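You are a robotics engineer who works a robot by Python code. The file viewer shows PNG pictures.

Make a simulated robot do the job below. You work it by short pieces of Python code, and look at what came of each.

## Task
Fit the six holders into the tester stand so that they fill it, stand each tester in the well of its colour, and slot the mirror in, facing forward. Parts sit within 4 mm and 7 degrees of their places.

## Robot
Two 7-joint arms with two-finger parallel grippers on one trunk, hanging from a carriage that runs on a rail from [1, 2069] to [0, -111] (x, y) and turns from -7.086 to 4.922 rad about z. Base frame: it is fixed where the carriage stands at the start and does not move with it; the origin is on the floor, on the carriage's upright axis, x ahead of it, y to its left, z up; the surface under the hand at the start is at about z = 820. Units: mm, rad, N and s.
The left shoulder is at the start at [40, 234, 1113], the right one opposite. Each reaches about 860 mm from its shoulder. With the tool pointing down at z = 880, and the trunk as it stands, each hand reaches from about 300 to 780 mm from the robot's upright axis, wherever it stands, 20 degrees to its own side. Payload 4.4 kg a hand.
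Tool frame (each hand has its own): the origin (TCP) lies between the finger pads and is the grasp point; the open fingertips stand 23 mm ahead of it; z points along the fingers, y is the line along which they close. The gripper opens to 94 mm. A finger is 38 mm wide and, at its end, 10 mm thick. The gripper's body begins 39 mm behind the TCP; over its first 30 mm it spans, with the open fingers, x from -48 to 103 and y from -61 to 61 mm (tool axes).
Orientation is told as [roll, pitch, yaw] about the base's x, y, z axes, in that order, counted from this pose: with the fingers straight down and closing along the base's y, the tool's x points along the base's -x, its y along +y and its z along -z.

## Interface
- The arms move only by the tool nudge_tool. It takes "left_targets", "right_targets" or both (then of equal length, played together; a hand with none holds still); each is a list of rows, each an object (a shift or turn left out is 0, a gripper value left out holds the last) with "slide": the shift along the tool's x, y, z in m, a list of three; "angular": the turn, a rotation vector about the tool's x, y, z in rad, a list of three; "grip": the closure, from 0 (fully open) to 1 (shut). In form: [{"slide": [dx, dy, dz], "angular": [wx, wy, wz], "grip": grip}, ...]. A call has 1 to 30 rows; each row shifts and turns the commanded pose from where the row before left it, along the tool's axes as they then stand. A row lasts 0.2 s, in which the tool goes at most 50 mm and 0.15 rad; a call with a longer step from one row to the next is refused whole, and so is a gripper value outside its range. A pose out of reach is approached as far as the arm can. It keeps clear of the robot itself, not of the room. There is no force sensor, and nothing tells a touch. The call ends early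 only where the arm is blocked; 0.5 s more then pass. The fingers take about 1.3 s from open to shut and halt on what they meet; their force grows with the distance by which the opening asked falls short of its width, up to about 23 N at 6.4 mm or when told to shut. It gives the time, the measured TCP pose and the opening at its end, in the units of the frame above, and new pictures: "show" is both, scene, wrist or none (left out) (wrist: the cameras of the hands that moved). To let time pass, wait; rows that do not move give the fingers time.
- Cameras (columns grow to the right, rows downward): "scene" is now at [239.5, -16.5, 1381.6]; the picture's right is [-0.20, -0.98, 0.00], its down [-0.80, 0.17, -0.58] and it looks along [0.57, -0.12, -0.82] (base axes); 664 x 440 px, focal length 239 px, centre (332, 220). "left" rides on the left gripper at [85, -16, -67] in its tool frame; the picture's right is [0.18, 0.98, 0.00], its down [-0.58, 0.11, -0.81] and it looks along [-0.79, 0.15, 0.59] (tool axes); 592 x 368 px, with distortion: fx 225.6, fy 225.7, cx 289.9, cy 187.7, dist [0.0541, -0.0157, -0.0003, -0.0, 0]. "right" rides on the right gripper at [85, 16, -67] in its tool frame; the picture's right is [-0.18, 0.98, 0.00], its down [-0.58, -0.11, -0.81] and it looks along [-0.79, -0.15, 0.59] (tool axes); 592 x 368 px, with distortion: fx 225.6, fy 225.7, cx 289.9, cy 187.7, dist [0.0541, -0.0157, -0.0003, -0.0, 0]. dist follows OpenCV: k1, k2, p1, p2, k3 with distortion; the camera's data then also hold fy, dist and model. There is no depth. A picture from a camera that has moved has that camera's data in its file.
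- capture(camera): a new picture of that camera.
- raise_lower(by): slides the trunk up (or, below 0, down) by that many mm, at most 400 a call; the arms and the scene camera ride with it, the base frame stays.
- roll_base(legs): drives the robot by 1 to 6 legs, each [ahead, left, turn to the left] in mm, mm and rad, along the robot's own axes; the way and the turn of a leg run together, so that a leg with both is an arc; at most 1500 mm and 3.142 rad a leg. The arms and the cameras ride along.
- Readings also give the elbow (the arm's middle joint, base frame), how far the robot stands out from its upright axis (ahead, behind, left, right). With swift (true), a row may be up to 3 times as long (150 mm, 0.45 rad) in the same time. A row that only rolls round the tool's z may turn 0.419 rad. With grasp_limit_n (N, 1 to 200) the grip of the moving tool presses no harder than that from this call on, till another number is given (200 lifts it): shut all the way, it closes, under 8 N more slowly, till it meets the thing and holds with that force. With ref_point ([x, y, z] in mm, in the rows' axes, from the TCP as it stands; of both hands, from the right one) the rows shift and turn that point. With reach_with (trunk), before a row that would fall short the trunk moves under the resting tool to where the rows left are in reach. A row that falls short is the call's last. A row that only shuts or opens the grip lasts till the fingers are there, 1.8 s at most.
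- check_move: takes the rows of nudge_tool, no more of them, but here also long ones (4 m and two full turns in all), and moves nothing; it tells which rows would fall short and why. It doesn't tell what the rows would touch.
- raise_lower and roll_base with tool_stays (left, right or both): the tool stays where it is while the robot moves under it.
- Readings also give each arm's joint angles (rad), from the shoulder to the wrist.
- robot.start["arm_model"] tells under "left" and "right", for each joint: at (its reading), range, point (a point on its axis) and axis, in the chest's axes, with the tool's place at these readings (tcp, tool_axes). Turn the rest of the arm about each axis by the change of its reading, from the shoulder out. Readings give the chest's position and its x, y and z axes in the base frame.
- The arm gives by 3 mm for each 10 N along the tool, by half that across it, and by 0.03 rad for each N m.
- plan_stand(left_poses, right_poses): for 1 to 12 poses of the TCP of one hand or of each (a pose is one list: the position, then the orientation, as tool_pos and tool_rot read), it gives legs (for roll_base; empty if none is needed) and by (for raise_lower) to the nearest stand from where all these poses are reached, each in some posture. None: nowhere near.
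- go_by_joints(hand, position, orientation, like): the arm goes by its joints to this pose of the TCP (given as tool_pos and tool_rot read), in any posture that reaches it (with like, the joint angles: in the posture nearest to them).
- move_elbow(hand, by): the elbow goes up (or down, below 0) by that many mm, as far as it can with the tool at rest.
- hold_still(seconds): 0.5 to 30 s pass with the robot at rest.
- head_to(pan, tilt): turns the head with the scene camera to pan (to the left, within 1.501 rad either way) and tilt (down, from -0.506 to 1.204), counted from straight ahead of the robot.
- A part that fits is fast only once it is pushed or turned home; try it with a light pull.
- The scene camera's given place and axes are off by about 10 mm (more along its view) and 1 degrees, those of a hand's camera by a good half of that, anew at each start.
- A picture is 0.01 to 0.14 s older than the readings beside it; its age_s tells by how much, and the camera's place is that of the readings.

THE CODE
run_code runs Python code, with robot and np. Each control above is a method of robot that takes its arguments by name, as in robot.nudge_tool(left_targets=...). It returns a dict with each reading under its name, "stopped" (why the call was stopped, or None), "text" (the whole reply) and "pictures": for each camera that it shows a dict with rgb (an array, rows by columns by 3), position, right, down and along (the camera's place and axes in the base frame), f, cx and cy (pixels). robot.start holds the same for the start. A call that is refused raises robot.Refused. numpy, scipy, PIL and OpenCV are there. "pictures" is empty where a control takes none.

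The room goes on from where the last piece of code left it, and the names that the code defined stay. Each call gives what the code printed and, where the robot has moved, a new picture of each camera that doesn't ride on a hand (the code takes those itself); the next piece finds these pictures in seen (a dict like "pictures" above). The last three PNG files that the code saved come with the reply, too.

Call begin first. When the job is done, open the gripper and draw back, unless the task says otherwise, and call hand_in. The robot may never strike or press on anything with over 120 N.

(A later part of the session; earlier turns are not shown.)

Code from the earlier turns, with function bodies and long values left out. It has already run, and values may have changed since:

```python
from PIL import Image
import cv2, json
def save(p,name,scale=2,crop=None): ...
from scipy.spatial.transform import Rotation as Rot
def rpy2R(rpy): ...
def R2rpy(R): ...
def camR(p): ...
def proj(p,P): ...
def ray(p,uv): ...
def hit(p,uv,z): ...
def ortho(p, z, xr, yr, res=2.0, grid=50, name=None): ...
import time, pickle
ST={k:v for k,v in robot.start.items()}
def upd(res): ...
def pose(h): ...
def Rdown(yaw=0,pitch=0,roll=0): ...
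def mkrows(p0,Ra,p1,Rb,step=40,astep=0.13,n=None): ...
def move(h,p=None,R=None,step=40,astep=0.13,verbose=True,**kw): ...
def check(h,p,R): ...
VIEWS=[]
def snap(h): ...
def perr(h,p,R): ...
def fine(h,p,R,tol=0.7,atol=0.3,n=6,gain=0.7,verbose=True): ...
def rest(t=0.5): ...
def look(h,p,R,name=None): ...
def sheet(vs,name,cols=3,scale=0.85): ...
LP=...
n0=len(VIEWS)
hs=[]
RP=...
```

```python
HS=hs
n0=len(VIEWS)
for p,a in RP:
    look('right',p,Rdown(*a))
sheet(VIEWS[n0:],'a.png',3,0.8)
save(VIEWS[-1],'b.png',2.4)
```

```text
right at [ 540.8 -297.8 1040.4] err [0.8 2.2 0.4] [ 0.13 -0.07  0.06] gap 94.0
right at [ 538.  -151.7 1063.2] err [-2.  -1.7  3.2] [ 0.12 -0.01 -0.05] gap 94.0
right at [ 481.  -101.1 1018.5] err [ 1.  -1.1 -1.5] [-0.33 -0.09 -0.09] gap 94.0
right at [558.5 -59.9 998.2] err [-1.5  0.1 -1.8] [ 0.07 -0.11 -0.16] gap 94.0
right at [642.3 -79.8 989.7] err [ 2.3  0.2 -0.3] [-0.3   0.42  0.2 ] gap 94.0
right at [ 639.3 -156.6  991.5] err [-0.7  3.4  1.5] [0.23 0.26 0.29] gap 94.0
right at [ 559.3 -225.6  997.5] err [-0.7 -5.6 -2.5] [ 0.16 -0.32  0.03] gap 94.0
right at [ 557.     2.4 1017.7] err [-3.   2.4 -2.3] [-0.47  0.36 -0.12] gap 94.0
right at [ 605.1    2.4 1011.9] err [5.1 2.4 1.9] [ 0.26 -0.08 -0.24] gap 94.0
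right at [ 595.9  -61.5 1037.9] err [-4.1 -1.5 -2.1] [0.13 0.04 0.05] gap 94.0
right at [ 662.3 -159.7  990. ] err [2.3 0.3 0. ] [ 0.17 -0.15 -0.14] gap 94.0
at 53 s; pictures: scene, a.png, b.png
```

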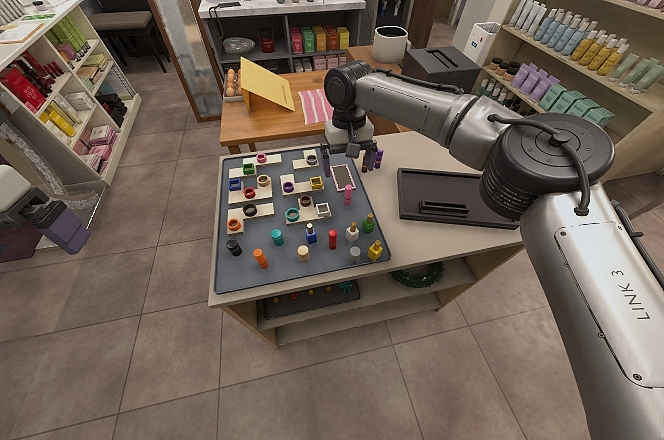

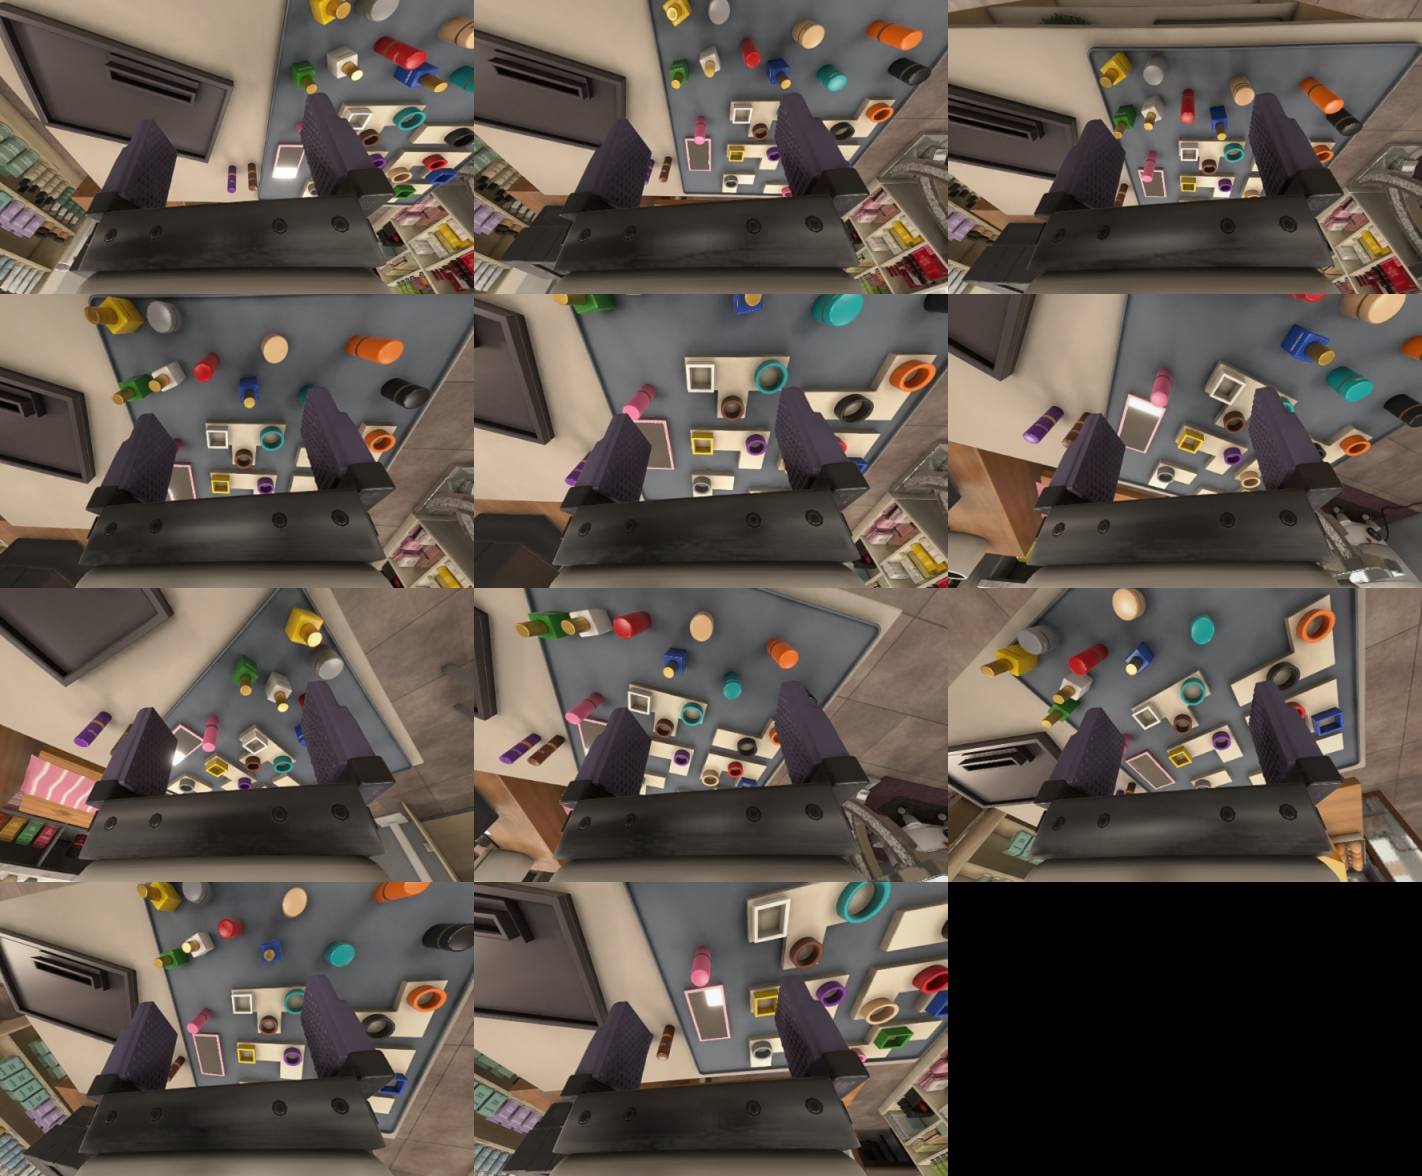

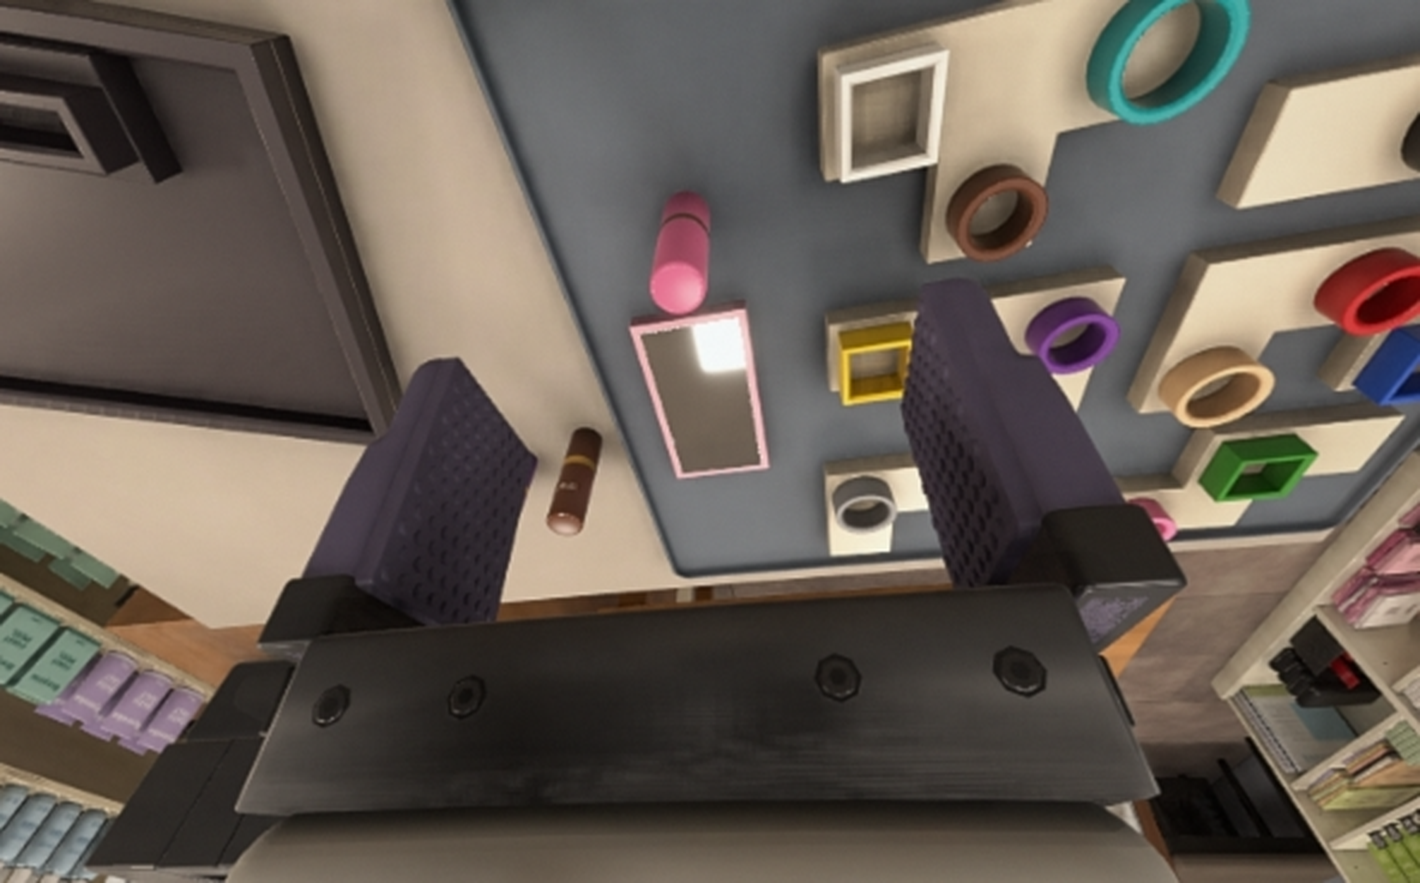

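```python
from scipy.optimize import least_squares
# holders: cells (i along +x, j along +y); origin = centre of cell (0,0)
HOLD={'T':dict(cells=[(0,0),(0,1),(0,2),(1,1)],wells={'white':(0,0),'teal':(0,2),'brown':(1,1)},p=[656,-102,0]),
'L1':dict(cells=[(0,0),(0,1),(0,2),(-1,2)],wells={'black':(0,1),'orange':(-1,2)},p=[702,62,0]),
'L2':dict(cells=[(0,0),(0,1),(0,2),(1,2)],wells={'yellow':(0,0),'purple':(0,2)},p=[770,-102,0]),
'U':dict(cells=[(0,0),(0,1),(0,2),(1,0),(1,2)],wells={'red':(0,1),'tan':(1,0),'blue':(1,2)},p=[770,62,0]),
'V':dict(cells=[(0,0),(0,1),(1,0)],wells={'grey':(0,0)},p=[883,-106,0]),
'N':dict(cells=[(0,0),(0,1),(0,2),(-1,2),(-1,3)],wells={'pink':(0,1),'green':(-1,2)},p=[928,19,0])}
def outline(cells):
    E={}
    for i,j in cells:
        c=[(i-.5,j-.5),(i+.5,j-.5),(i+.5,j+.5),(i-.5,j+.5)]
        for a,b in zip(c,c[1:]+c[:1]):
            if (b,a) in E: del E[(b,a)]
            else: E[(a,b)]=1
    nxt={a:b for a,b in E}; a=min(nxt); P=[a]
    while nxt[P[-1]]!=a: P.append(nxt[P[-1]])
    P=np.array(P); d1=P-np.roll(P,1,0); d2=np.roll(P,-1,0)-P
    k=np.abs(d1[:,0]*d2[:,1]-d1[:,1]*d2[:,0])>1e-6
    P=P[k]; d1=d1[k]; d2=d2[k]
    nrm=np.c_[d1[:,1],-d1[:,0]]+np.c_[d2[:,1],-d2[:,0]]
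    return P,nrm   # ccw corners, outward miter
for k,H in HOLD.items(): H['out'],H['mit']=outline(H['cells'])
def rot2(a): return np.array([[np.cos(a),-np.sin(a)],[np.sin(a),np.cos(a)]])
def hpoly(H,p,pitch,inset=0): return (H['out']*pitch-H['mit']*inset)@rot2(p[2]).T+p[:2]
# nominal mounts
NOM={}
for h in('left','right'):
    vs=[v for v in VIEWS if v['cam']==h and not v.get('bad')]
    ts=np.array([v['tR'].T@(v['position']-v['tp']) for v in vs]); Rs=Rot.from_matrix([v['tR'].T@camR(v) for v in vs])
    NOM[h]=(ts.mean(0),Rs.mean().as_matrix()); print(h,ts.mean(0),ts.std(0),np.degrees((Rs*Rs.mean().inv()).as_rotvec()).std(0))
GM={}
for h in('left','right'):
    st=np.stack([v['rgb'] for v in VIEWS if v['cam']==h]).astype(float)
    sd=st.std(0).max(-1)
    GM[h]=sd
sheet([np.dstack([np.clip(GM[h]*4,0,255).astype(np.uint8)]*3) for h in GM],'a.png',2,1.2)
```

```text
left [ 84.81353672 -14.70404335 -65.53944844] [1.06796493 0.86434304 0.71983267] [0.06656513 0.05917628 0.08180404]
right [ 84.17573385  14.29391106 -66.85621602] [0.91005917 0.7110629  0.55694803] [0.06465552 0.08360694 0.06196538]
at 53 s; pictures: a.png
```

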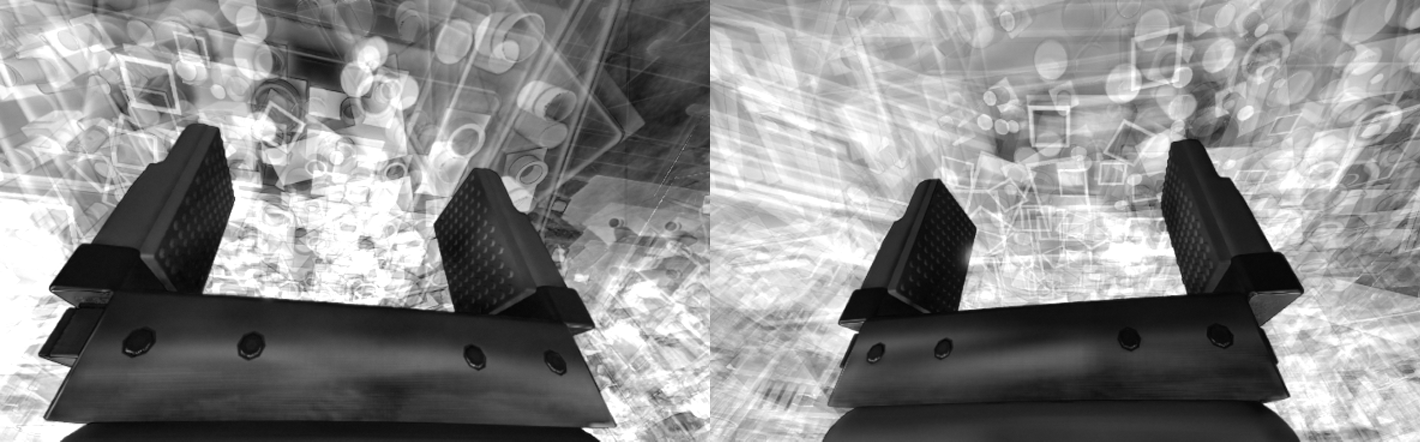

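```python
np.set_printoptions(suppress=True,linewidth=160,precision=3)
tn={'left':np.array([85,-16,-67.]),'right':np.array([85,16,-67.])}
for v in VIEWS:
    if v['cam']=='scene':continue
    print(v['id'],v['cam'],v['tp'],(v['position']-v['tp']-v['tR']@tn[v['cam']]).round(1), (v['tR'].T@(v['position']-v['tp'])).round(1), v['age_s'])
# gripper masks (open)
MP={'left':[(0,368),(0,250),(25,250),(38,235),(60,200),(85,192),(120,135),(135,125),(152,100),(186,100),(200,165),(176,243),(372,257),(357,188),(392,136),(418,138),(445,178),(475,236),(492,240),(500,275),(592,300),(592,368)],
'right':[(0,368),(0,300),(100,290),(104,262),(120,236),(148,182),(172,145),(197,145),(226,187),(212,255),(392,241),(371,170),(380,113),(412,112),(442,150),(468,205),(485,210),(498,245),(470,275),(592,300),(592,368)]}
GMASK={}
for h in MP:
    m=np.zeros((368,592),np.uint8); cv2.fillPoly(m,[np.array(MP[h])],1); GMASK[h]=m>0
xr=(590,1000);yr=(-190,240)
def rendermask(s):
    m=np.zeros((xr[1]-xr[0],yr[1]-yr[0]),np.float32); c=np.array([770,30.])
    for k,H in HOLD.items():
        P=(hpoly(H,np.array(H['p'],float),44.4)-c)*s+c
        cv2.fillPoly(m,[np.round(np.c_[yr[1]-P[:,1],xr[1]-P[:,0]]*8).astype(np.int32)],1,shift=3)
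    return m
CO=[]
WV=[v for v in VIEWS if v['cam']!='scene' and not v.get('bad') and v['id']!=5]
for v in WV:
    im=ortho(v,822,xr,yr,1).astype(np.float32)
    vv=dict(v); vv['rgb']=np.dstack([(~GMASK[v['cam']]).astype(np.uint8)*255]*3); ok=ortho(vv,822,xr,yr,1)[...,0]>250
    g=im[...,0]*0.5+im[...,1]*0.5; med=np.percentile(g[ok],50) if ok.sum()>100 else 0
    sc=np.where(ok,np.clip((g-150)/30,-1,1),0).astype(np.float32)
    best=(-1e9,)
    for s in np.arange(0.92,1.09,0.01):
        m=rendermask(s); t=m*1.0-(cv2.dilate(m,np.ones((15,15)))-m)*1.0
        r_=cv2.matchTemplate(cv2.copyMakeBorder(sc,45,45,45,45,0,value=0),t,cv2.TM_CCORR)
        _,mx,_,loc=cv2.minMaxLoc(r_)
        if mx>best[0]: best=(mx,s,-(loc[1]-45),-(loc[0]-45))
    print(v['id'],v['cam'],np.round(best,2)); v['coarse']=best
```

```text
0 left [ 559.9   73.7 1147.5] [-0.1  0.7 -1.6] [ 85.1 -15.3 -65.4] 0.014
1 right [ 431.8 -390.6 1156.6] [ 2.2 -2.5 -0.7] [ 82.8  13.5 -66.3] 0.035
3 right [ 521.3 -442.6 1016.9] [ 0.6 -0.5  1.1] [ 84.3  15.6 -68.1] 0.031
4 right [ 580.4 -444.8  961.1] [ 2.6 -2.5 -1.2] [ 81.6  14.2 -66.7] 0.022
5 right [ 579.1 -449.9  961.5] [ 0.7 -1.8 -0.7] [ 83.7  14.4 -66.7] 0.031
6 left [ 538.9   57.6 1079. ] [ 0.8  1.7 -2.3] [ 83.8 -14.3 -64.8] 0.025
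7 left [ 481.4   40.8 1019.8] [ 1.5  1.8 -1.5] [ 83.3 -14.2 -65.8] 0.021
8 left [560.1  41.6 999.2] [ 0.3  0.1 -2.8] [ 83.7 -15.9 -64.5] 0.018
9 left [639.9  37.7 990.9] [ 0.4  2.  -0.6] [ 84.4 -14.  -66.5] 0.014
10 left [639.6 118.7 990.7] [-0.3  2.9 -2. ] [ 86.1 -13.6 -64.8] 0.044
11 left [558.4 182.7 996.7] [-0.1  0.2 -0.1] [ 85.2 -15.9 -66.9] 0.04
12 left [ 539.1  -38.9 1024.6] [-1.5  0.9 -0.9] [ 86.4 -15.7 -65.6] 0.035
13 left [ 604.3  -60.5 1010.3] [-2.1  1.6 -0.8] [ 86.  -13.7 -65.9] 0.03
14 left [ 596.3   39.2 1038.4] [-0.1  1.8 -1.9] [ 84.  -14.6 -65.1] 0.026
15 right [ 541.  -298.1 1040.4] [-0.3 -1.9 -0.2] [ 85.5  14.2 -66.7] 0.018
16 right [ 537.8 -151.8 1063.1] [ 0.8 -0.8  0. ] [ 84.3  15.1 -67.2] 0.014
17 right [ 481.5 -101.4 1018.9] [ 1.  -1.  -0.1] [ 84.2  14.8 -67. ] 0.044
18 right [557.9 -60.5 997.7] [ 1.4 -1.3 -0.2] [ 83.8  14.5 -67.2] 0.041
19 right [642.  -80.2 989.4] [ 0.8 -0.5 -0.1] [ 84.3  15.3 -67.1] 0.037
20 right [ 639.4 -156.4  991.5] [ 2.2 -1.3 -1.6] [ 83.7  13.7 -65.6] 0.033
21 right [ 560.5 -224.9  997.9] [ 1.2 -0.6  0.4] [ 84.8  14.7 -67.4] 0.03
22 right [ 556.8    2.8 1019.2] [ 0.1 -2.5  0.2] [ 86.   13.7 -66.9] 0.025
23 right [ 604.9    2.  1012.4] [-0.2 -3.2 -1.2] [ 83.8  12.9 -66.1] 0.02
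24 right [ 596.   -61.6 1038.1] [ 2.5 -0.6 -0.4] [ 82.6  15.3 -67.6] 0.015
25 right [ 662.2 -160.   990.2] [ 0.5 -2.2  0.3] [ 84.5  13.8 -67.4] 0.045
0 left [32750.68     1.01    -1.       0.  ]
1 right [17265.82     1.       7.      24.  ]
6 left [32471.63     1.02     4.       1.  ]
7 left [19635.5      1.04    16.       2.  ]
8 left [15975.4      1.04     7.       2.  ]
9 left [27145.8      1.04    -1.       3.  ]
10 left [27659.15     1.04    -1.     -10.  ]
11 left [18273.08     1.06     9.     -21.  ]
12 left [16108.98     1.03     6.       7.  ]
13 left [20169.68     1.03     1.      16.  ]
14 left [17314.53     1.02     0.       2.  ]
15 right [8343.2     1.01    4.     26.  ]
16 right [18563.8     1.      6.     14. ]
17 right [8917.35    1.01   15.     11.  ]
18 right [7792.18    1.      6.      6.  ]
19 right [15292.1      1.01     1.       9.  ]
20 right [13179.95     1.01     1.      22.  ]
21 right [9346.58    1.      4.     30.  ]
22 right [19074.12     1.01     5.       8.  ]
23 right [17272.85     1.       1.      -4.  ]
24 right [10729.     1.     1.     6.]
25 right [11187.55     1.02     0.      14.  ]
at 53 s; pictures: none, as the robot has not moved
```

```python
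from scipy.ndimage import map_coordinates, gaussian_filter
CAL={'left':np.zeros(6),'right':np.zeros(6)}
def cv_(v,cal=None,dv=None,src='cam'):
    # calibrated view. cal: [t(3) mm in cam frame, r(3) deg in cam frame]
    h=v['cam']; cal=CAL[h] if cal is None else cal
    if src=='cam': P,R=v['position'],camR(v)
    else: P,R=v['tp']+v['tR']@NOM[h][0],v['tR']@NOM[h][1]
    P2=P+R@cal[:3]; R2=R@Rot.from_rotvec(np.radians(cal[3:])).as_matrix()
    if dv is not None:
        P2=P2+dv[:3]; R2=Rot.from_rotvec(np.radians(dv[3:])).as_matrix()@R2
    o=dict(v); o.update(position=P2,right=R2[:,0],down=R2[:,1],along=R2[:,2]); return o
HK=list(HOLD)
def unpack(x):
    return {'left':x[0:6],'right':x[6:12]},x[12],x[13],x[14],{k:x[15+3*i:18+3*i] for i,k in enumerate(HK)}
x0=np.r_[np.zeros(12),44.4,822,0,np.concatenate([HOLD[k]['p'] for k in HK])].astype(float)
obs=[]
for v in WV:
    _,s,dx,dy=v['coarse']; c=np.array([770,30.])
    for k,H in HOLD.items():
        P=(hpoly(H,np.array(H['p'],float),44.4)-c)*s+c+[dx,dy]
        uv=proj(v,np.c_[P,np.full(len(P),822)])
        ok=np.isfinite(uv).all(1)&(uv[:,0]>0)&(uv[:,0]<591)&(uv[:,1]>0)&(uv[:,1]<367)
        ok[ok]&=~GMASK[v['cam']][uv[ok,1].astype(int),uv[ok,0].astype(int)]
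        if ok.any(): obs.append((v,k,ok,uv[ok]))
def f(x):
    cal,pitch,z,ins,hp=unpack(x); r=[]; C={v['id']:cv_(v,cal[v['cam']]) for v in WV}
    for v,k,ok,uv in obs:
        P=hpoly(HOLD[k],hp[k],pitch,ins)[ok]
        r.append((proj(C[v['id']],np.c_[P,np.full(len(P),z)])-uv).ravel())
    r.append(x[:12]/np.array([8,8,8,1,1,1]*2)); r.append([ins*10])
    return np.nan_to_num(np.concatenate(r))
so=least_squares(f,x0,loss='soft_l1'); x1=so.x; print(unpack(x1),np.sqrt(np.mean(so.fun**2)))
```

```text
({'left': array([ 0.263, -5.449,  8.424,  0.56 , -0.098,  0.232]), 'right': array([ 2.893, -9.254, -1.965,  0.147, -0.392,  0.089])}, np.float64(41.67963755003902), np.float64(835.003680693223), np.float64(-0.0007077992116877971), {'T': array([641.58 , -91.93 ,  -0.003]), 'L1': array([685.323,  61.954,  -0.006]), 'L2': array([748.581, -92.44 ,  -0.002]), 'U': array([748.871,  61.694,  -0.004]), 'V': array([854.111, -96.458,  -0.004]), 'N': array([896.726,  20.585,  -0.005])}) 0.5210447754928644
at 53 s; pictures: none, as the robot has not moved
```

```python
def lab(v):
    if '_f' not in v:
        im=v['rgb'].astype(np.float32)
        v['_f']=np.stack([gaussian_filter(im[...,c],0.5) for c in range(3)])
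    return v['_f']
def samp(v,uv):
    F=lab(v); return np.stack([map_coordinates(F[c],[uv[...,1],uv[...,0]],order=1,mode='nearest') for c in range(3)],-1)
def inimg(v,uv,mask=True,b=3):
    H,W=v['rgb'].shape[:2]
    ok=np.isfinite(uv).all(-1); u=np.nan_to_num(uv)
    ok&=(u[...,0]>b)&(u[...,0]<W-1-b)&(u[...,1]>b)&(u[...,1]<H-1-b)
    m=v.get('mask',GMASK.get(v['cam'])) if mask else None
    if m is not None: ok[ok]&=~m[u[ok][:,1].round().astype(int),u[ok][:,0].round().astype(int)]
    return ok
def findedges(v,c,P,T,Nout=None,rng=3,pol=0,thr=6,sig=None):
    # P,T 3D points/tangents. Nout: 3D outward dir; pol=+1: inside brighter, -1: inside darker, 0: any colour edge
    uv=proj(c,P); t=proj(c,P+T*0.5)-uv; t/=np.linalg.norm(t,axis=1,keepdims=True); n=np.c_[t[:,1],-t[:,0]]
    if Nout is not None:
        o=proj(c,P+Nout*0.5)-uv; n*=np.sign((o*n).sum(1))[:,None]
    ok=inimg(v,uv)&np.isfinite(n).all(1)
    uv=np.nan_to_num(uv);n=np.nan_to_num(n);t=np.nan_to_num(t)
    s=np.arange(-rng-0.5,rng+0.51,0.25)
    pr=sum(samp(v,uv[:,None]+s[None,:,None]*n[:,None]+k*t[:,None]) for k in(-0.8,0,0.8))/3
    g=(pr[:,4:]-pr[:,:-4]); s=s[2:-2]
    pol=np.broadcast_to(pol,(len(P),))
    G=np.where(pol[:,None]==0,np.linalg.norm(g,axis=-1)/1.732,-pol[:,None]*g.mean(-1))
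    Gw=G*np.exp(-s**2/(2*(sig or rng)**2))
    pk=np.zeros_like(G,bool); pk[:,1:-1]=(G[:,1:-1]>=G[:,:-2])&(G[:,1:-1]>G[:,2:])
    Gw=np.where(pk,Gw,-1); i=np.clip(Gw.argmax(1),1,len(s)-2); a=np.arange(len(P))
    ok&=(Gw[a,i]>0)&(G[a,i]>thr)
    # centroid round peak
    w=np.clip(G-0.6*G[a,i][:,None],0,None)*(np.abs(s[None]-s[i][:,None])<=1.0)
    d=(w*s).sum(1)/np.maximum(w.sum(1),1e-9)
    return ok,uv+n*d[:,None],n,G[a,i]
def polysamples(P,step=3,trim=2):
    A=[];
    for k in range(len(P)):
        L=np.linalg.norm(P[(k+1)%len(P)]-P[k]); m=max(1,int((L-2*trim)/step))
        for s in (trim+(np.arange(m)+.5)*(L-2*trim)/m)/L: A.append((k,s))
    A=np.array(A); return A[:,0].astype(int),A[:,1]
def polypts(P,k,s,z):
    a=P[k];b=P[(k+1)%len(P)]; T=(b-a)/np.linalg.norm(b-a,axis=1,keepdims=True); Z=np.zeros((len(k),1))
    return np.c_[a+(b-a)*s[:,None],Z+z],np.c_[T,Z],np.c_[T[:,1],-T[:,0],Z]
def occl(c,P,cyl):
    # cyl: list of (x,y,r,z0,z1); True where the ray from camera to P passes through one
    o=np.zeros(len(P),bool); D=c['position']-P
    for x,y,r,z0,z1 in cyl:
        t0=np.clip((z0-P[:,2])/D[:,2],0,1);t1=np.clip((z1-P[:,2])/D[:,2],0,1)
        w=np.array([x,y])-P[:,:2]; t=np.clip((w*D[:,:2]).sum(1)/(D[:,:2]**2).sum(1),t0,t1)
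        o|=(np.linalg.norm(w-t[:,None]*D[:,:2],axis=1)<r)&(t1>t0)
    return o
SQ={'white','yellow','blue','green'}
def wellxy(k,p,col,pitch): return rot2(p[2])@(np.array(HOLD[k]['wells'][col])*pitch)+p[:2]
def collect(x,DV,src,rng,views):
    cal,pitch,z,ins,hp=unpack(x); ob=[]
    cyl=[(*wellxy(k,hp[k],c_,pitch),26 if c_ in SQ else 21,z,z+22) for k in HOLD for c_ in HOLD[k]['wells']]
    for v in views:
        c=cv_(v,cal[v['cam']],DV.get(v['id']),src)
        for k,H in HOLD.items():
            Pp=hpoly(H,hp[k],pitch,ins); kk,ss=polysamples(Pp,4)
            P,T,N=polypts(Pp,kk,ss,z)
            ok,uv,n,G=findedges(v,c,P,T,N,rng,1,10); ok&=~occl(c,P,cyl)
            if ok.any(): ob.append((v,k,kk[ok],ss[ok],uv[ok],n[ok]))
    return ob
def solveBA(x,ob,src,views,DV=None,sp=0.7,sa=0.1):
    ids=[v['id'] for v in views]; nx=len(x)
    def res(y):
        x=y[:nx]; cal,pitch,z,ins,hp=unpack(x); r=[]
        dv={i:y[nx+6*j:nx+6*j+6] for j,i in enumerate(ids)} if DV is not None else {}
        C={v['id']:cv_(v,cal[v['cam']],dv.get(v['id']),src) for v in views}
        PP={k:hpoly(HOLD[k],hp[k],pitch,ins) for k in HOLD}
        for v,k,kk,ss,uv,n in ob:
            a=PP[k][kk];b=PP[k][(kk+1)%len(PP[k])]
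            e=((proj(C[v['id']],np.c_[a+(b-a)*ss[:,None],np.full(len(kk),z)])-uv)*n).sum(1)
            e=np.nan_to_num(e); r.append(np.sign(e)*np.sqrt(np.log1p((e/0.4)**2))*0.7)
        r.append(x[:12]/np.array([6,6,6,.6,.6,.6]*2))
        if DV is not None: r.append(y[nx:]/np.tile([sp]*3+[sa]*3,len(ids)))
        return np.concatenate(r)
    y0=x if DV is None else np.r_[x,np.concatenate([DV.get(i,np.zeros(6)) for i in ids])]
    so=least_squares(res,y0,x_scale='jac',max_nfev=12)
    return so.x[:nx],{i:so.x[nx+6*j:nx+6*j+6] for j,i in enumerate(ids)} if DV is not None else {},so.cost,len(so.fun)
t0=time.time()
for src in('cam','tool'):
    x=x1.copy()
    for rng in(3,2):
        ob=collect(x,{},src,rng,WV); x,_,c,n=solveBA(x,ob,src,WV); print(src,c,n,c/n)
    print(unpack(x)); 
    if src=='cam': xc=x
    else: xt=x
print(time.time()-t0)
```

```text
cam 492.5244860116369 4602 0.10702400825980811
cam 453.45629922205444 4311 0.10518587316679527
({'left': array([-0.598, -4.36 ,  8.231,  0.9  , -0.01 , -0.12 ]), 'right': array([ 1.979, -8.596, -0.855,  0.398, -0.358,  0.12 ])}, np.float64(42.07946708370255), np.float64(833.954321907279), np.float64(0.633584730092717), {'T': array([643.732, -94.063,   0.004]), 'L1': array([685.294,  61.239,   0.002]), 'L2': array([748.72 , -93.905,   0.003]), 'U': array([748.4  ,  61.32 ,   0.001]), 'V': array([853.723, -97.742,   0.004]), 'N': array([895.676,  20.28 ,  -0.001])})
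tool 739.4059234233207 4542 0.16279302585277866
tool 705.1211581193331 4335 0.1626577066019223
({'left': array([ 2.601, -1.028,  4.395,  0.688, -0.282, -0.224]), 'right': array([ 3.912, -3.652, -6.168,  0.5  , -0.612,  0.243])}, np.float64(42.08108958949908), np.float64(839.5807883347134), np.float64(0.5246432354631344), {'T': array([644.591, -92.444,  -0.001]), 'L1': array([686.685,  62.863,   0.005]), 'L2': array([749.998, -92.641,   0.   ]), 'U': array([749.783,  62.711,  -0.001]), 'V': array([855.307, -96.956,  -0.006]), 'N': array([897.712,  21.562,   0.005])})
49.97468638420105
at 53 s; pictures: none, as the robot has not moved
```

```python
ob=collect(xc,{},'cam',2,WV)
x2,DV,c,n=solveBA(xc,ob,'cam',WV,{}); print(c/n,unpack(x2))
for i in DV: print(i,DV[i].round(2))
RP2=[([640,-60,990],(80,10,0)),([660,-60,990],(0,35,0)),([600,-20,1000],(-60,15,0)),([620,-40,1000],(0,15,30)),([620,-60,1010],(20,15,-30)),([560,-60,1010],(10,-15,0)),([660,-100,1000],(110,20,0))]
for p,a in RP2:
    print(check('right',p,Rdown(*a))['text'])
```

```text
0.025344234636482353 ({'left': array([-0.034, -1.922,  7.052,  1.11 , -0.041, -0.122]), 'right': array([ 3.152, -6.963, -1.938,  0.523, -0.486,  0.163])}, np.float64(42.09617913385124), np.float64(835.1621086808534), np.float64(0.6749940277761508), {'T': array([643.77 , -93.606,   0.002]), 'L1': array([685.52 ,  61.614,   0.002]), 'L2': array([748.676, -93.597,   0.002]), 'U': array([748.521,  61.591,   0.001]), 'V': array([853.598, -97.522,   0.001]), 'N': array([895.52 ,  20.632,  -0.001])})
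0 [ 0.11  0.38  0.5   0.06 -0.03 -0.02]
1 [-0.26  0.19  0.11  0.02 -0.02  0.05]
6 [-0.04 -0.18  0.5  -0.04 -0.01  0.03]
7 [-0.69 -0.18  0.04 -0.03  0.02  0.05]
8 [-0.57  0.1   0.18  0.03  0.02 -0.01]
9 [-0.3  -0.34 -0.29  0.02  0.04 -0.  ]
10 [ 0.12  0.02  0.3  -0.    0.03  0.06]
11 [ 0.21 -0.17 -0.69 -0.05  0.08  0.  ]
12 [ 0.95 -0.42 -0.15 -0.06 -0.07 -0.03]
13 [ 0.1   0.01 -0.69  0.01  0.06 -0.07]
14 [-0.06  0.19  0.33  0.05 -0.02 -0.03]
15 [ 0.46  0.32  0.41 -0.01 -0.06 -0.06]
16 [ 0.61 -0.05 -0.24 -0.03 -0.    0.01]
17 [-0.41  0.02 -0.04  0.03  0.02 -0.01]
18 [ 0.11  0.02  0.27  0.02 -0.01 -0.01]
19 [ 0.11  0.13 -0.1  -0.07 -0.02  0.02]
20 [-0.42 -0.39  0.77  0.05  0.02  0.01]
21 [ 0.28 -0.04 -0.05  0.01  0.01 -0.05]
22 [ 0.79  0.18 -0.4   0.02 -0.   -0.04]
23 [-0.55  0.39  0.14  0.05  0.04  0.02]
24 [-0.42 -0.13 -0.25 -0.03  0.05 -0.  ]
25 [-0.12 -0.04 -0.65 -0.05  0.01  0.06]
every row is in reach
right hand would fall short: row 7, 8, 9, 10 (row 7: joint 6 at its end (1 is at the shoulder); short by 8.0 mm and 0.035 rad; no clear posture reaches the last pose from here; with reach_with the robot looks for a place from which the rows are in reach)
every row is in reach
every row is in reach
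every row is in reach
every row is in reach
every row is in reach
at 53 s; pictures: scene
```

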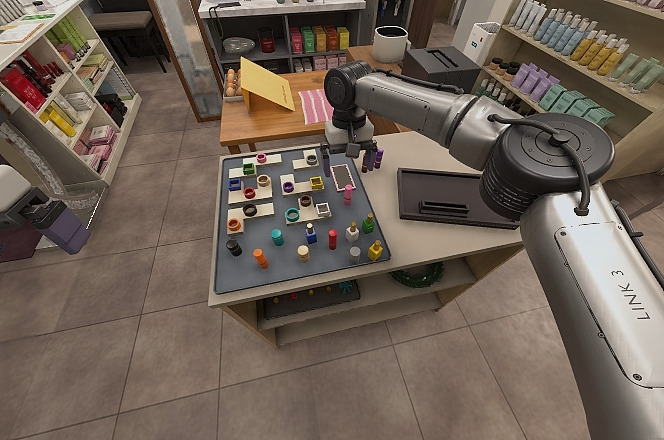

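```python
n0=len(VIEWS)
RP2=[([660,-100,1000],(110,20,0)),([640,-60,990],(80,10,0)),([620,-60,1010],(20,15,-30)),([560,-60,1010],(10,-15,0)),([620,-100,1000],(0,28,0)),([620,-40,1000],(0,15,30)),([600,-20,1000],(-60,15,0)),([640,-20,1000],(-100,10,0))]
for p,a in RP2:
    t=check('right',p,Rdown(*a))['text']
    if 'every row' in t: look('right',p,Rdown(*a))
    else: print(t)
sheet(VIEWS[n0:],'a.png',3,0.8)
```

```text
right at [ 657.9  -99.6 1000.9] err [-2.1  0.4  0.9] [-0.29  0.3   0.27] gap 94.0
right at [639.4 -59.3 989.1] err [-0.6  0.7 -0.9] [ 0.26 -0.05 -0.13] gap 94.0
right at [ 623.4  -59.7 1009.5] err [ 3.4  0.3 -0.5] [-0.17  0.07 -0.2 ] gap 94.0
right at [ 558.2  -58.  1012.2] err [-1.8  2.   2.2] [-0.27 -0.35  0.05] gap 94.0
right at [ 619.9 -101.8  999.3] err [-0.1 -1.8 -0.7] [ 0.35 -0.21  0.04] gap 94.0
right at [ 621.5  -38.  1000.7] err [1.5 2.  0.7] [-0.03  0.01 -0.11] gap 94.0
right at [600.  -19.6 999.4] err [ 0.   0.4 -0.6] [-0.05  0.1  -0.13] gap 94.0
right at [ 640.4  -19.2 1000.4] err [0.4 0.8 0.4] [ 0.11 -0.19 -0.13] gap 94.0
at 74 s; pictures: scene, a.png
```

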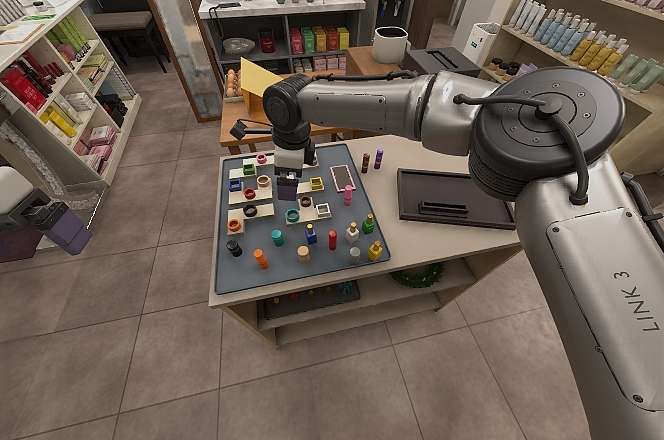

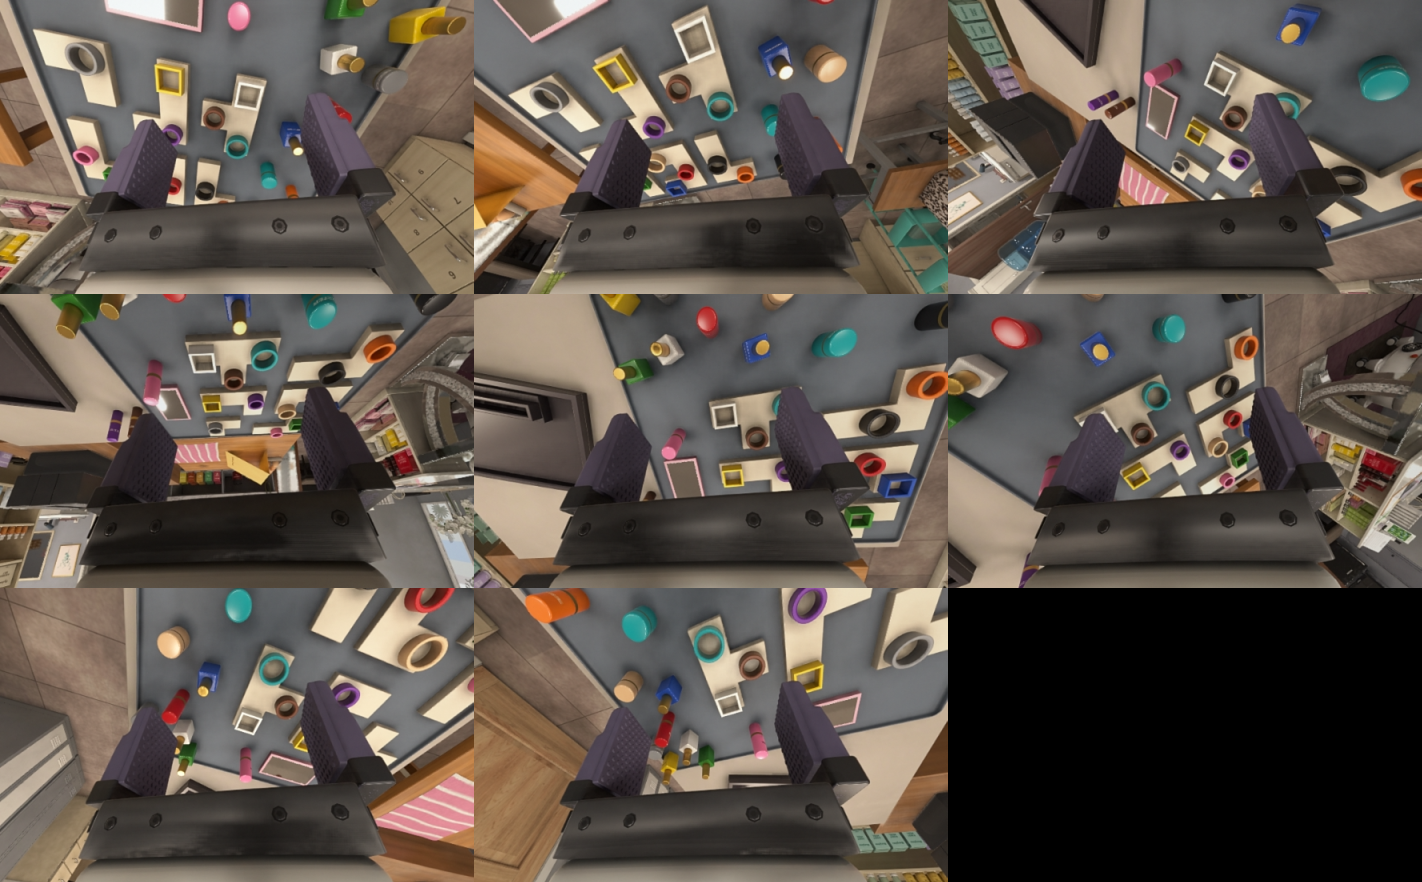

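```python
WV=[v for v in VIEWS if v['cam']!='scene' and not v.get('bad') and v['id']!=5]
t0=time.time()
x=x2.copy()
ob=collect(x,DV,'cam',4,WV); x,DV,c,n=solveBA(x,ob,'cam',WV,DV,0.5,0.06); print(c/n)
ob=collect(x,DV,'cam',2,WV); x,DV,c,n=solveBA(x,ob,'cam',WV,DV,0.5,0.06); print(c/n,unpack(x),time.time()-t0)
x3=x.copy(); CAL.update(unpack(x3)[0])
for h in('left','right'):
    vs=[v for v in WV if v['cam']==h]
    cs=[cv_(v,None,DV[v['id']]) for v in vs]
    ts=np.array([v['tR'].T@(c['position']-v['tp']) for v,c in zip(vs,cs)]); Rs=Rot.from_matrix([v['tR'].T@camR(c) for v,c in zip(vs,cs)])
    print(h,ts.mean(0),ts.std(0),np.degrees((Rs*Rs.mean().inv()).as_rotvec()).std(0))
    for v,c in zip(vs,cs): print(v['id'],DV[v['id']].round(2),(c['position']-v['tp']-v['tR']@ts.mean(0)).round(2))
```

```text
0.03105120828442668
0.03105287545995826 ({'left': array([-0.499, -0.48 ,  6.681,  1.076, -0.041, -0.103]), 'right': array([ 2.698, -5.423, -2.244,  0.484, -0.524,  0.196])}, np.float64(42.091096135835535), np.float64(836.5809857775004), np.float64(0.708952989002279), {'T': array([644.683, -94.04 ,   0.001]), 'L1': array([686.551,  61.13 ,   0.001]), 'L2': array([749.64 , -94.077,   0.001]), 'U': array([749.596,  61.13 ,   0.001]), 'V': array([854.684, -97.992,   0.002]), 'N': array([896.713,  20.18 ,  -0.   ])}) 192.3379180431366
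left [ 79.701 -14.257 -61.198] [0.763 0.78  0.535] [0.045 0.062 0.081]
0 [ 0.29  0.26  0.33  0.04 -0.03 -0.01] [-0.02 -0.33  0.22]
6 [ 0.04 -0.29  0.36 -0.04 -0.02  0.02] [ 0.9   0.14 -0.5 ]
7 [-0.48 -0.16 -0.09 -0.03  0.02  0.02] [ 1.04  0.37 -0.12]
8 [-0.58  0.03  0.2   0.02  0.02 -0.01] [ 0.09 -1.18 -1.14]
9 [-0.39 -0.37 -0.18 -0.    0.03 -0.01] [0.23 0.29 0.65]
10 [0.37 0.19 0.21 0.01 0.01 0.05] [-0.46  1.84 -0.28]
11 [ 0.4   0.05 -0.55  0.    0.03  0.03] [-0.52 -0.68  0.83]
12 [ 0.98 -0.34  0.01 -0.04 -0.06 -0.02] [-0.81 -0.71  0.53]
13 [-0.04 -0.44 -0.58 -0.02  0.04 -0.06] [-1.43  0.04  0.11]
14 [-0.17  0.17  0.46  0.04 -0.01 -0.02] [ 0.39  0.48 -0.24]
right [ 88.872  17.972 -63.831] [0.858 0.793 0.563] [0.059 0.089 0.064]
1 [-0.26  0.36  0.1   0.03  0.    0.06] [ 1.34 -0.51 -0.47]
15 [ 0.41  0.31  0.37  0.01 -0.04 -0.03] [-0.65 -0.12  0.42]
16 [ 0.44  0.06 -0.29 -0.02  0.    0.02] [ 0.48  0.74 -0.03]
17 [-0.39  0.16 -0.13  0.02  0.03  0.01] [-0.22  0.62 -0.04]
18 [-0.04  0.15  0.26  0.02 -0.01  0.  ] [0.6  0.35 0.35]
19 [-0.04  0.07 -0.08 -0.05 -0.01  0.04] [-0.02  1.01  0.13]
20 [-0.6  -0.45  0.61  0.02  0.01  0.01] [ 0.21 -0.77 -0.82]
21 [ 0.18 -0.38 -0.18 -0.03  0.01 -0.04] [-0.24 -0.47  0.41]
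22 [ 0.56 -0.   -0.33  0.    0.01 -0.02] [-0.51 -1.27  0.12]
23 [-0.35  0.89  0.11  0.07  0.03  0.04] [-0.47 -0.63 -0.83]
24 [-0.71 -0.13 -0.19 -0.01  0.06  0.  ] [ 1.17  0.84 -0.48]
25 [-0.12  0.18 -0.59 -0.04  0.02  0.06] [-0.13 -0.43 -0.05]
26 [ 0.15  0.11  0.68  0.02 -0.02  0.01] [-0.27 -0.66  0.13]
27 [ 0.12  0.2  -0.32  0.01  0.02  0.03] [ 0.68 -1.46 -0.44]
28 [ 0.08  0.62  0.06  0.07  0.   -0.01] [-1.85 -0.53 -0.04]
29 [ 0.46  0.12  0.6   0.01 -0.1   0.03] [-0.37 -1.32 -1.14]
30 [ 0.34 -0.98 -0.39 -0.11 -0.   -0.08] [ 0.97 -0.94 -0.07]
31 [-0.46 -0.38 -0.   -0.03  0.02  0.02] [ 0.78 -0.41  0.25]
32 [ 0.48  0.28 -0.54  0.01  0.   -0.05] [ 1.08 -0.73  0.36]
33 [-0.65 -0.27  0.07 -0.03  0.01 -0.06] [ 1.69 -1.25  1.13]
at 74 s; pictures: none, as the robot has not moved
```

```python
MOUNT={}
for h in('left','right'):
    vs=[v for v in WV if v['cam']==h]; cs=[cv_(v,None,DV[v['id']]) for v in vs]
    MOUNT[h]=(np.mean([v['tR'].T@(c['position']-v['tp']) for v,c in zip(vs,cs)],0),Rot.from_matrix([v['tR'].T@camR(c) for v,c in zip(vs,cs)]).mean().as_matrix())
def C(v): return cv_(v,None,DV.get(v['id']))
def toolcam(v):
    t,R=MOUNT[v['cam']]; o=dict(v); o.update(position=t,right=R[:,0],down=R[:,1],along=R[:,2]); return o
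def camtool(v):
    c=C(v); t,R=MOUNT[v['cam']]; Rt=camR(c)@R.T; return c['position']-Rt@t,Rt
def overlay(c,lines,name=None,scale=2.4,crop=None,col=(0,255,0),gamma=1):
    im=c['rgb']; 
    if gamma!=1: im=(255*(im/255.)**gamma).astype(np.uint8)
    x0,y0=0,0
    if crop: x0,y0,x1,y1=crop; im=im[y0:y1,x0:x1]
    im=cv2.resize(im,None,fx=scale,fy=scale,interpolation=cv2.INTER_CUBIC)
    for L in lines:
        cc=col
        if isinstance(L,tuple): L,cc=L
        L=np.asarray(L,float)
        if len(L)>1: L=np.concatenate([np.linspace(a,b,6) for a,b in zip(L[:-1],L[1:])])
        uv=(proj(c,L)-[x0,y0]+0.5)*scale-0.5
        uv=uv[np.isfinite(uv).all(1)]
        if len(uv)>1: cv2.polylines(im,[np.round(uv*16).astype(np.int32)],False,cc,1,cv2.LINE_AA,4)
        elif len(uv)==1: cv2.circle(im,tuple(np.round(uv[0]).astype(int)),3,cc,1)
    if name: Image.fromarray(im).save(name)
    return im
def fingerlines(gap):
    L=[]
    for s in(-1,1):
        y=s*gap/2
        L+=[[[19,y,-30],[19,y,23],[-19,y,23],[-19,y,-30]],[[19,y,23],[19,y+s*10,23],[19,y+s*10,0]]]
    return L
overlay(toolcam(VIEWS[19]),fingerlines(94),'a.png',3,(60,60,540,300),gamma=0.7)
overlay(toolcam(VIEWS[9]),fingerlines(94),'b.png',3,(60,60,540,300),gamma=0.7)
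ims=[ortho(C(VIEWS[i]),836.6,(470,950),(-330,230),1.25) for i in (16,18,26,10)]
sheet(ims,'c.png',2,1)
```

```text
at 74 s; pictures: a.png, b.png, c.png
```

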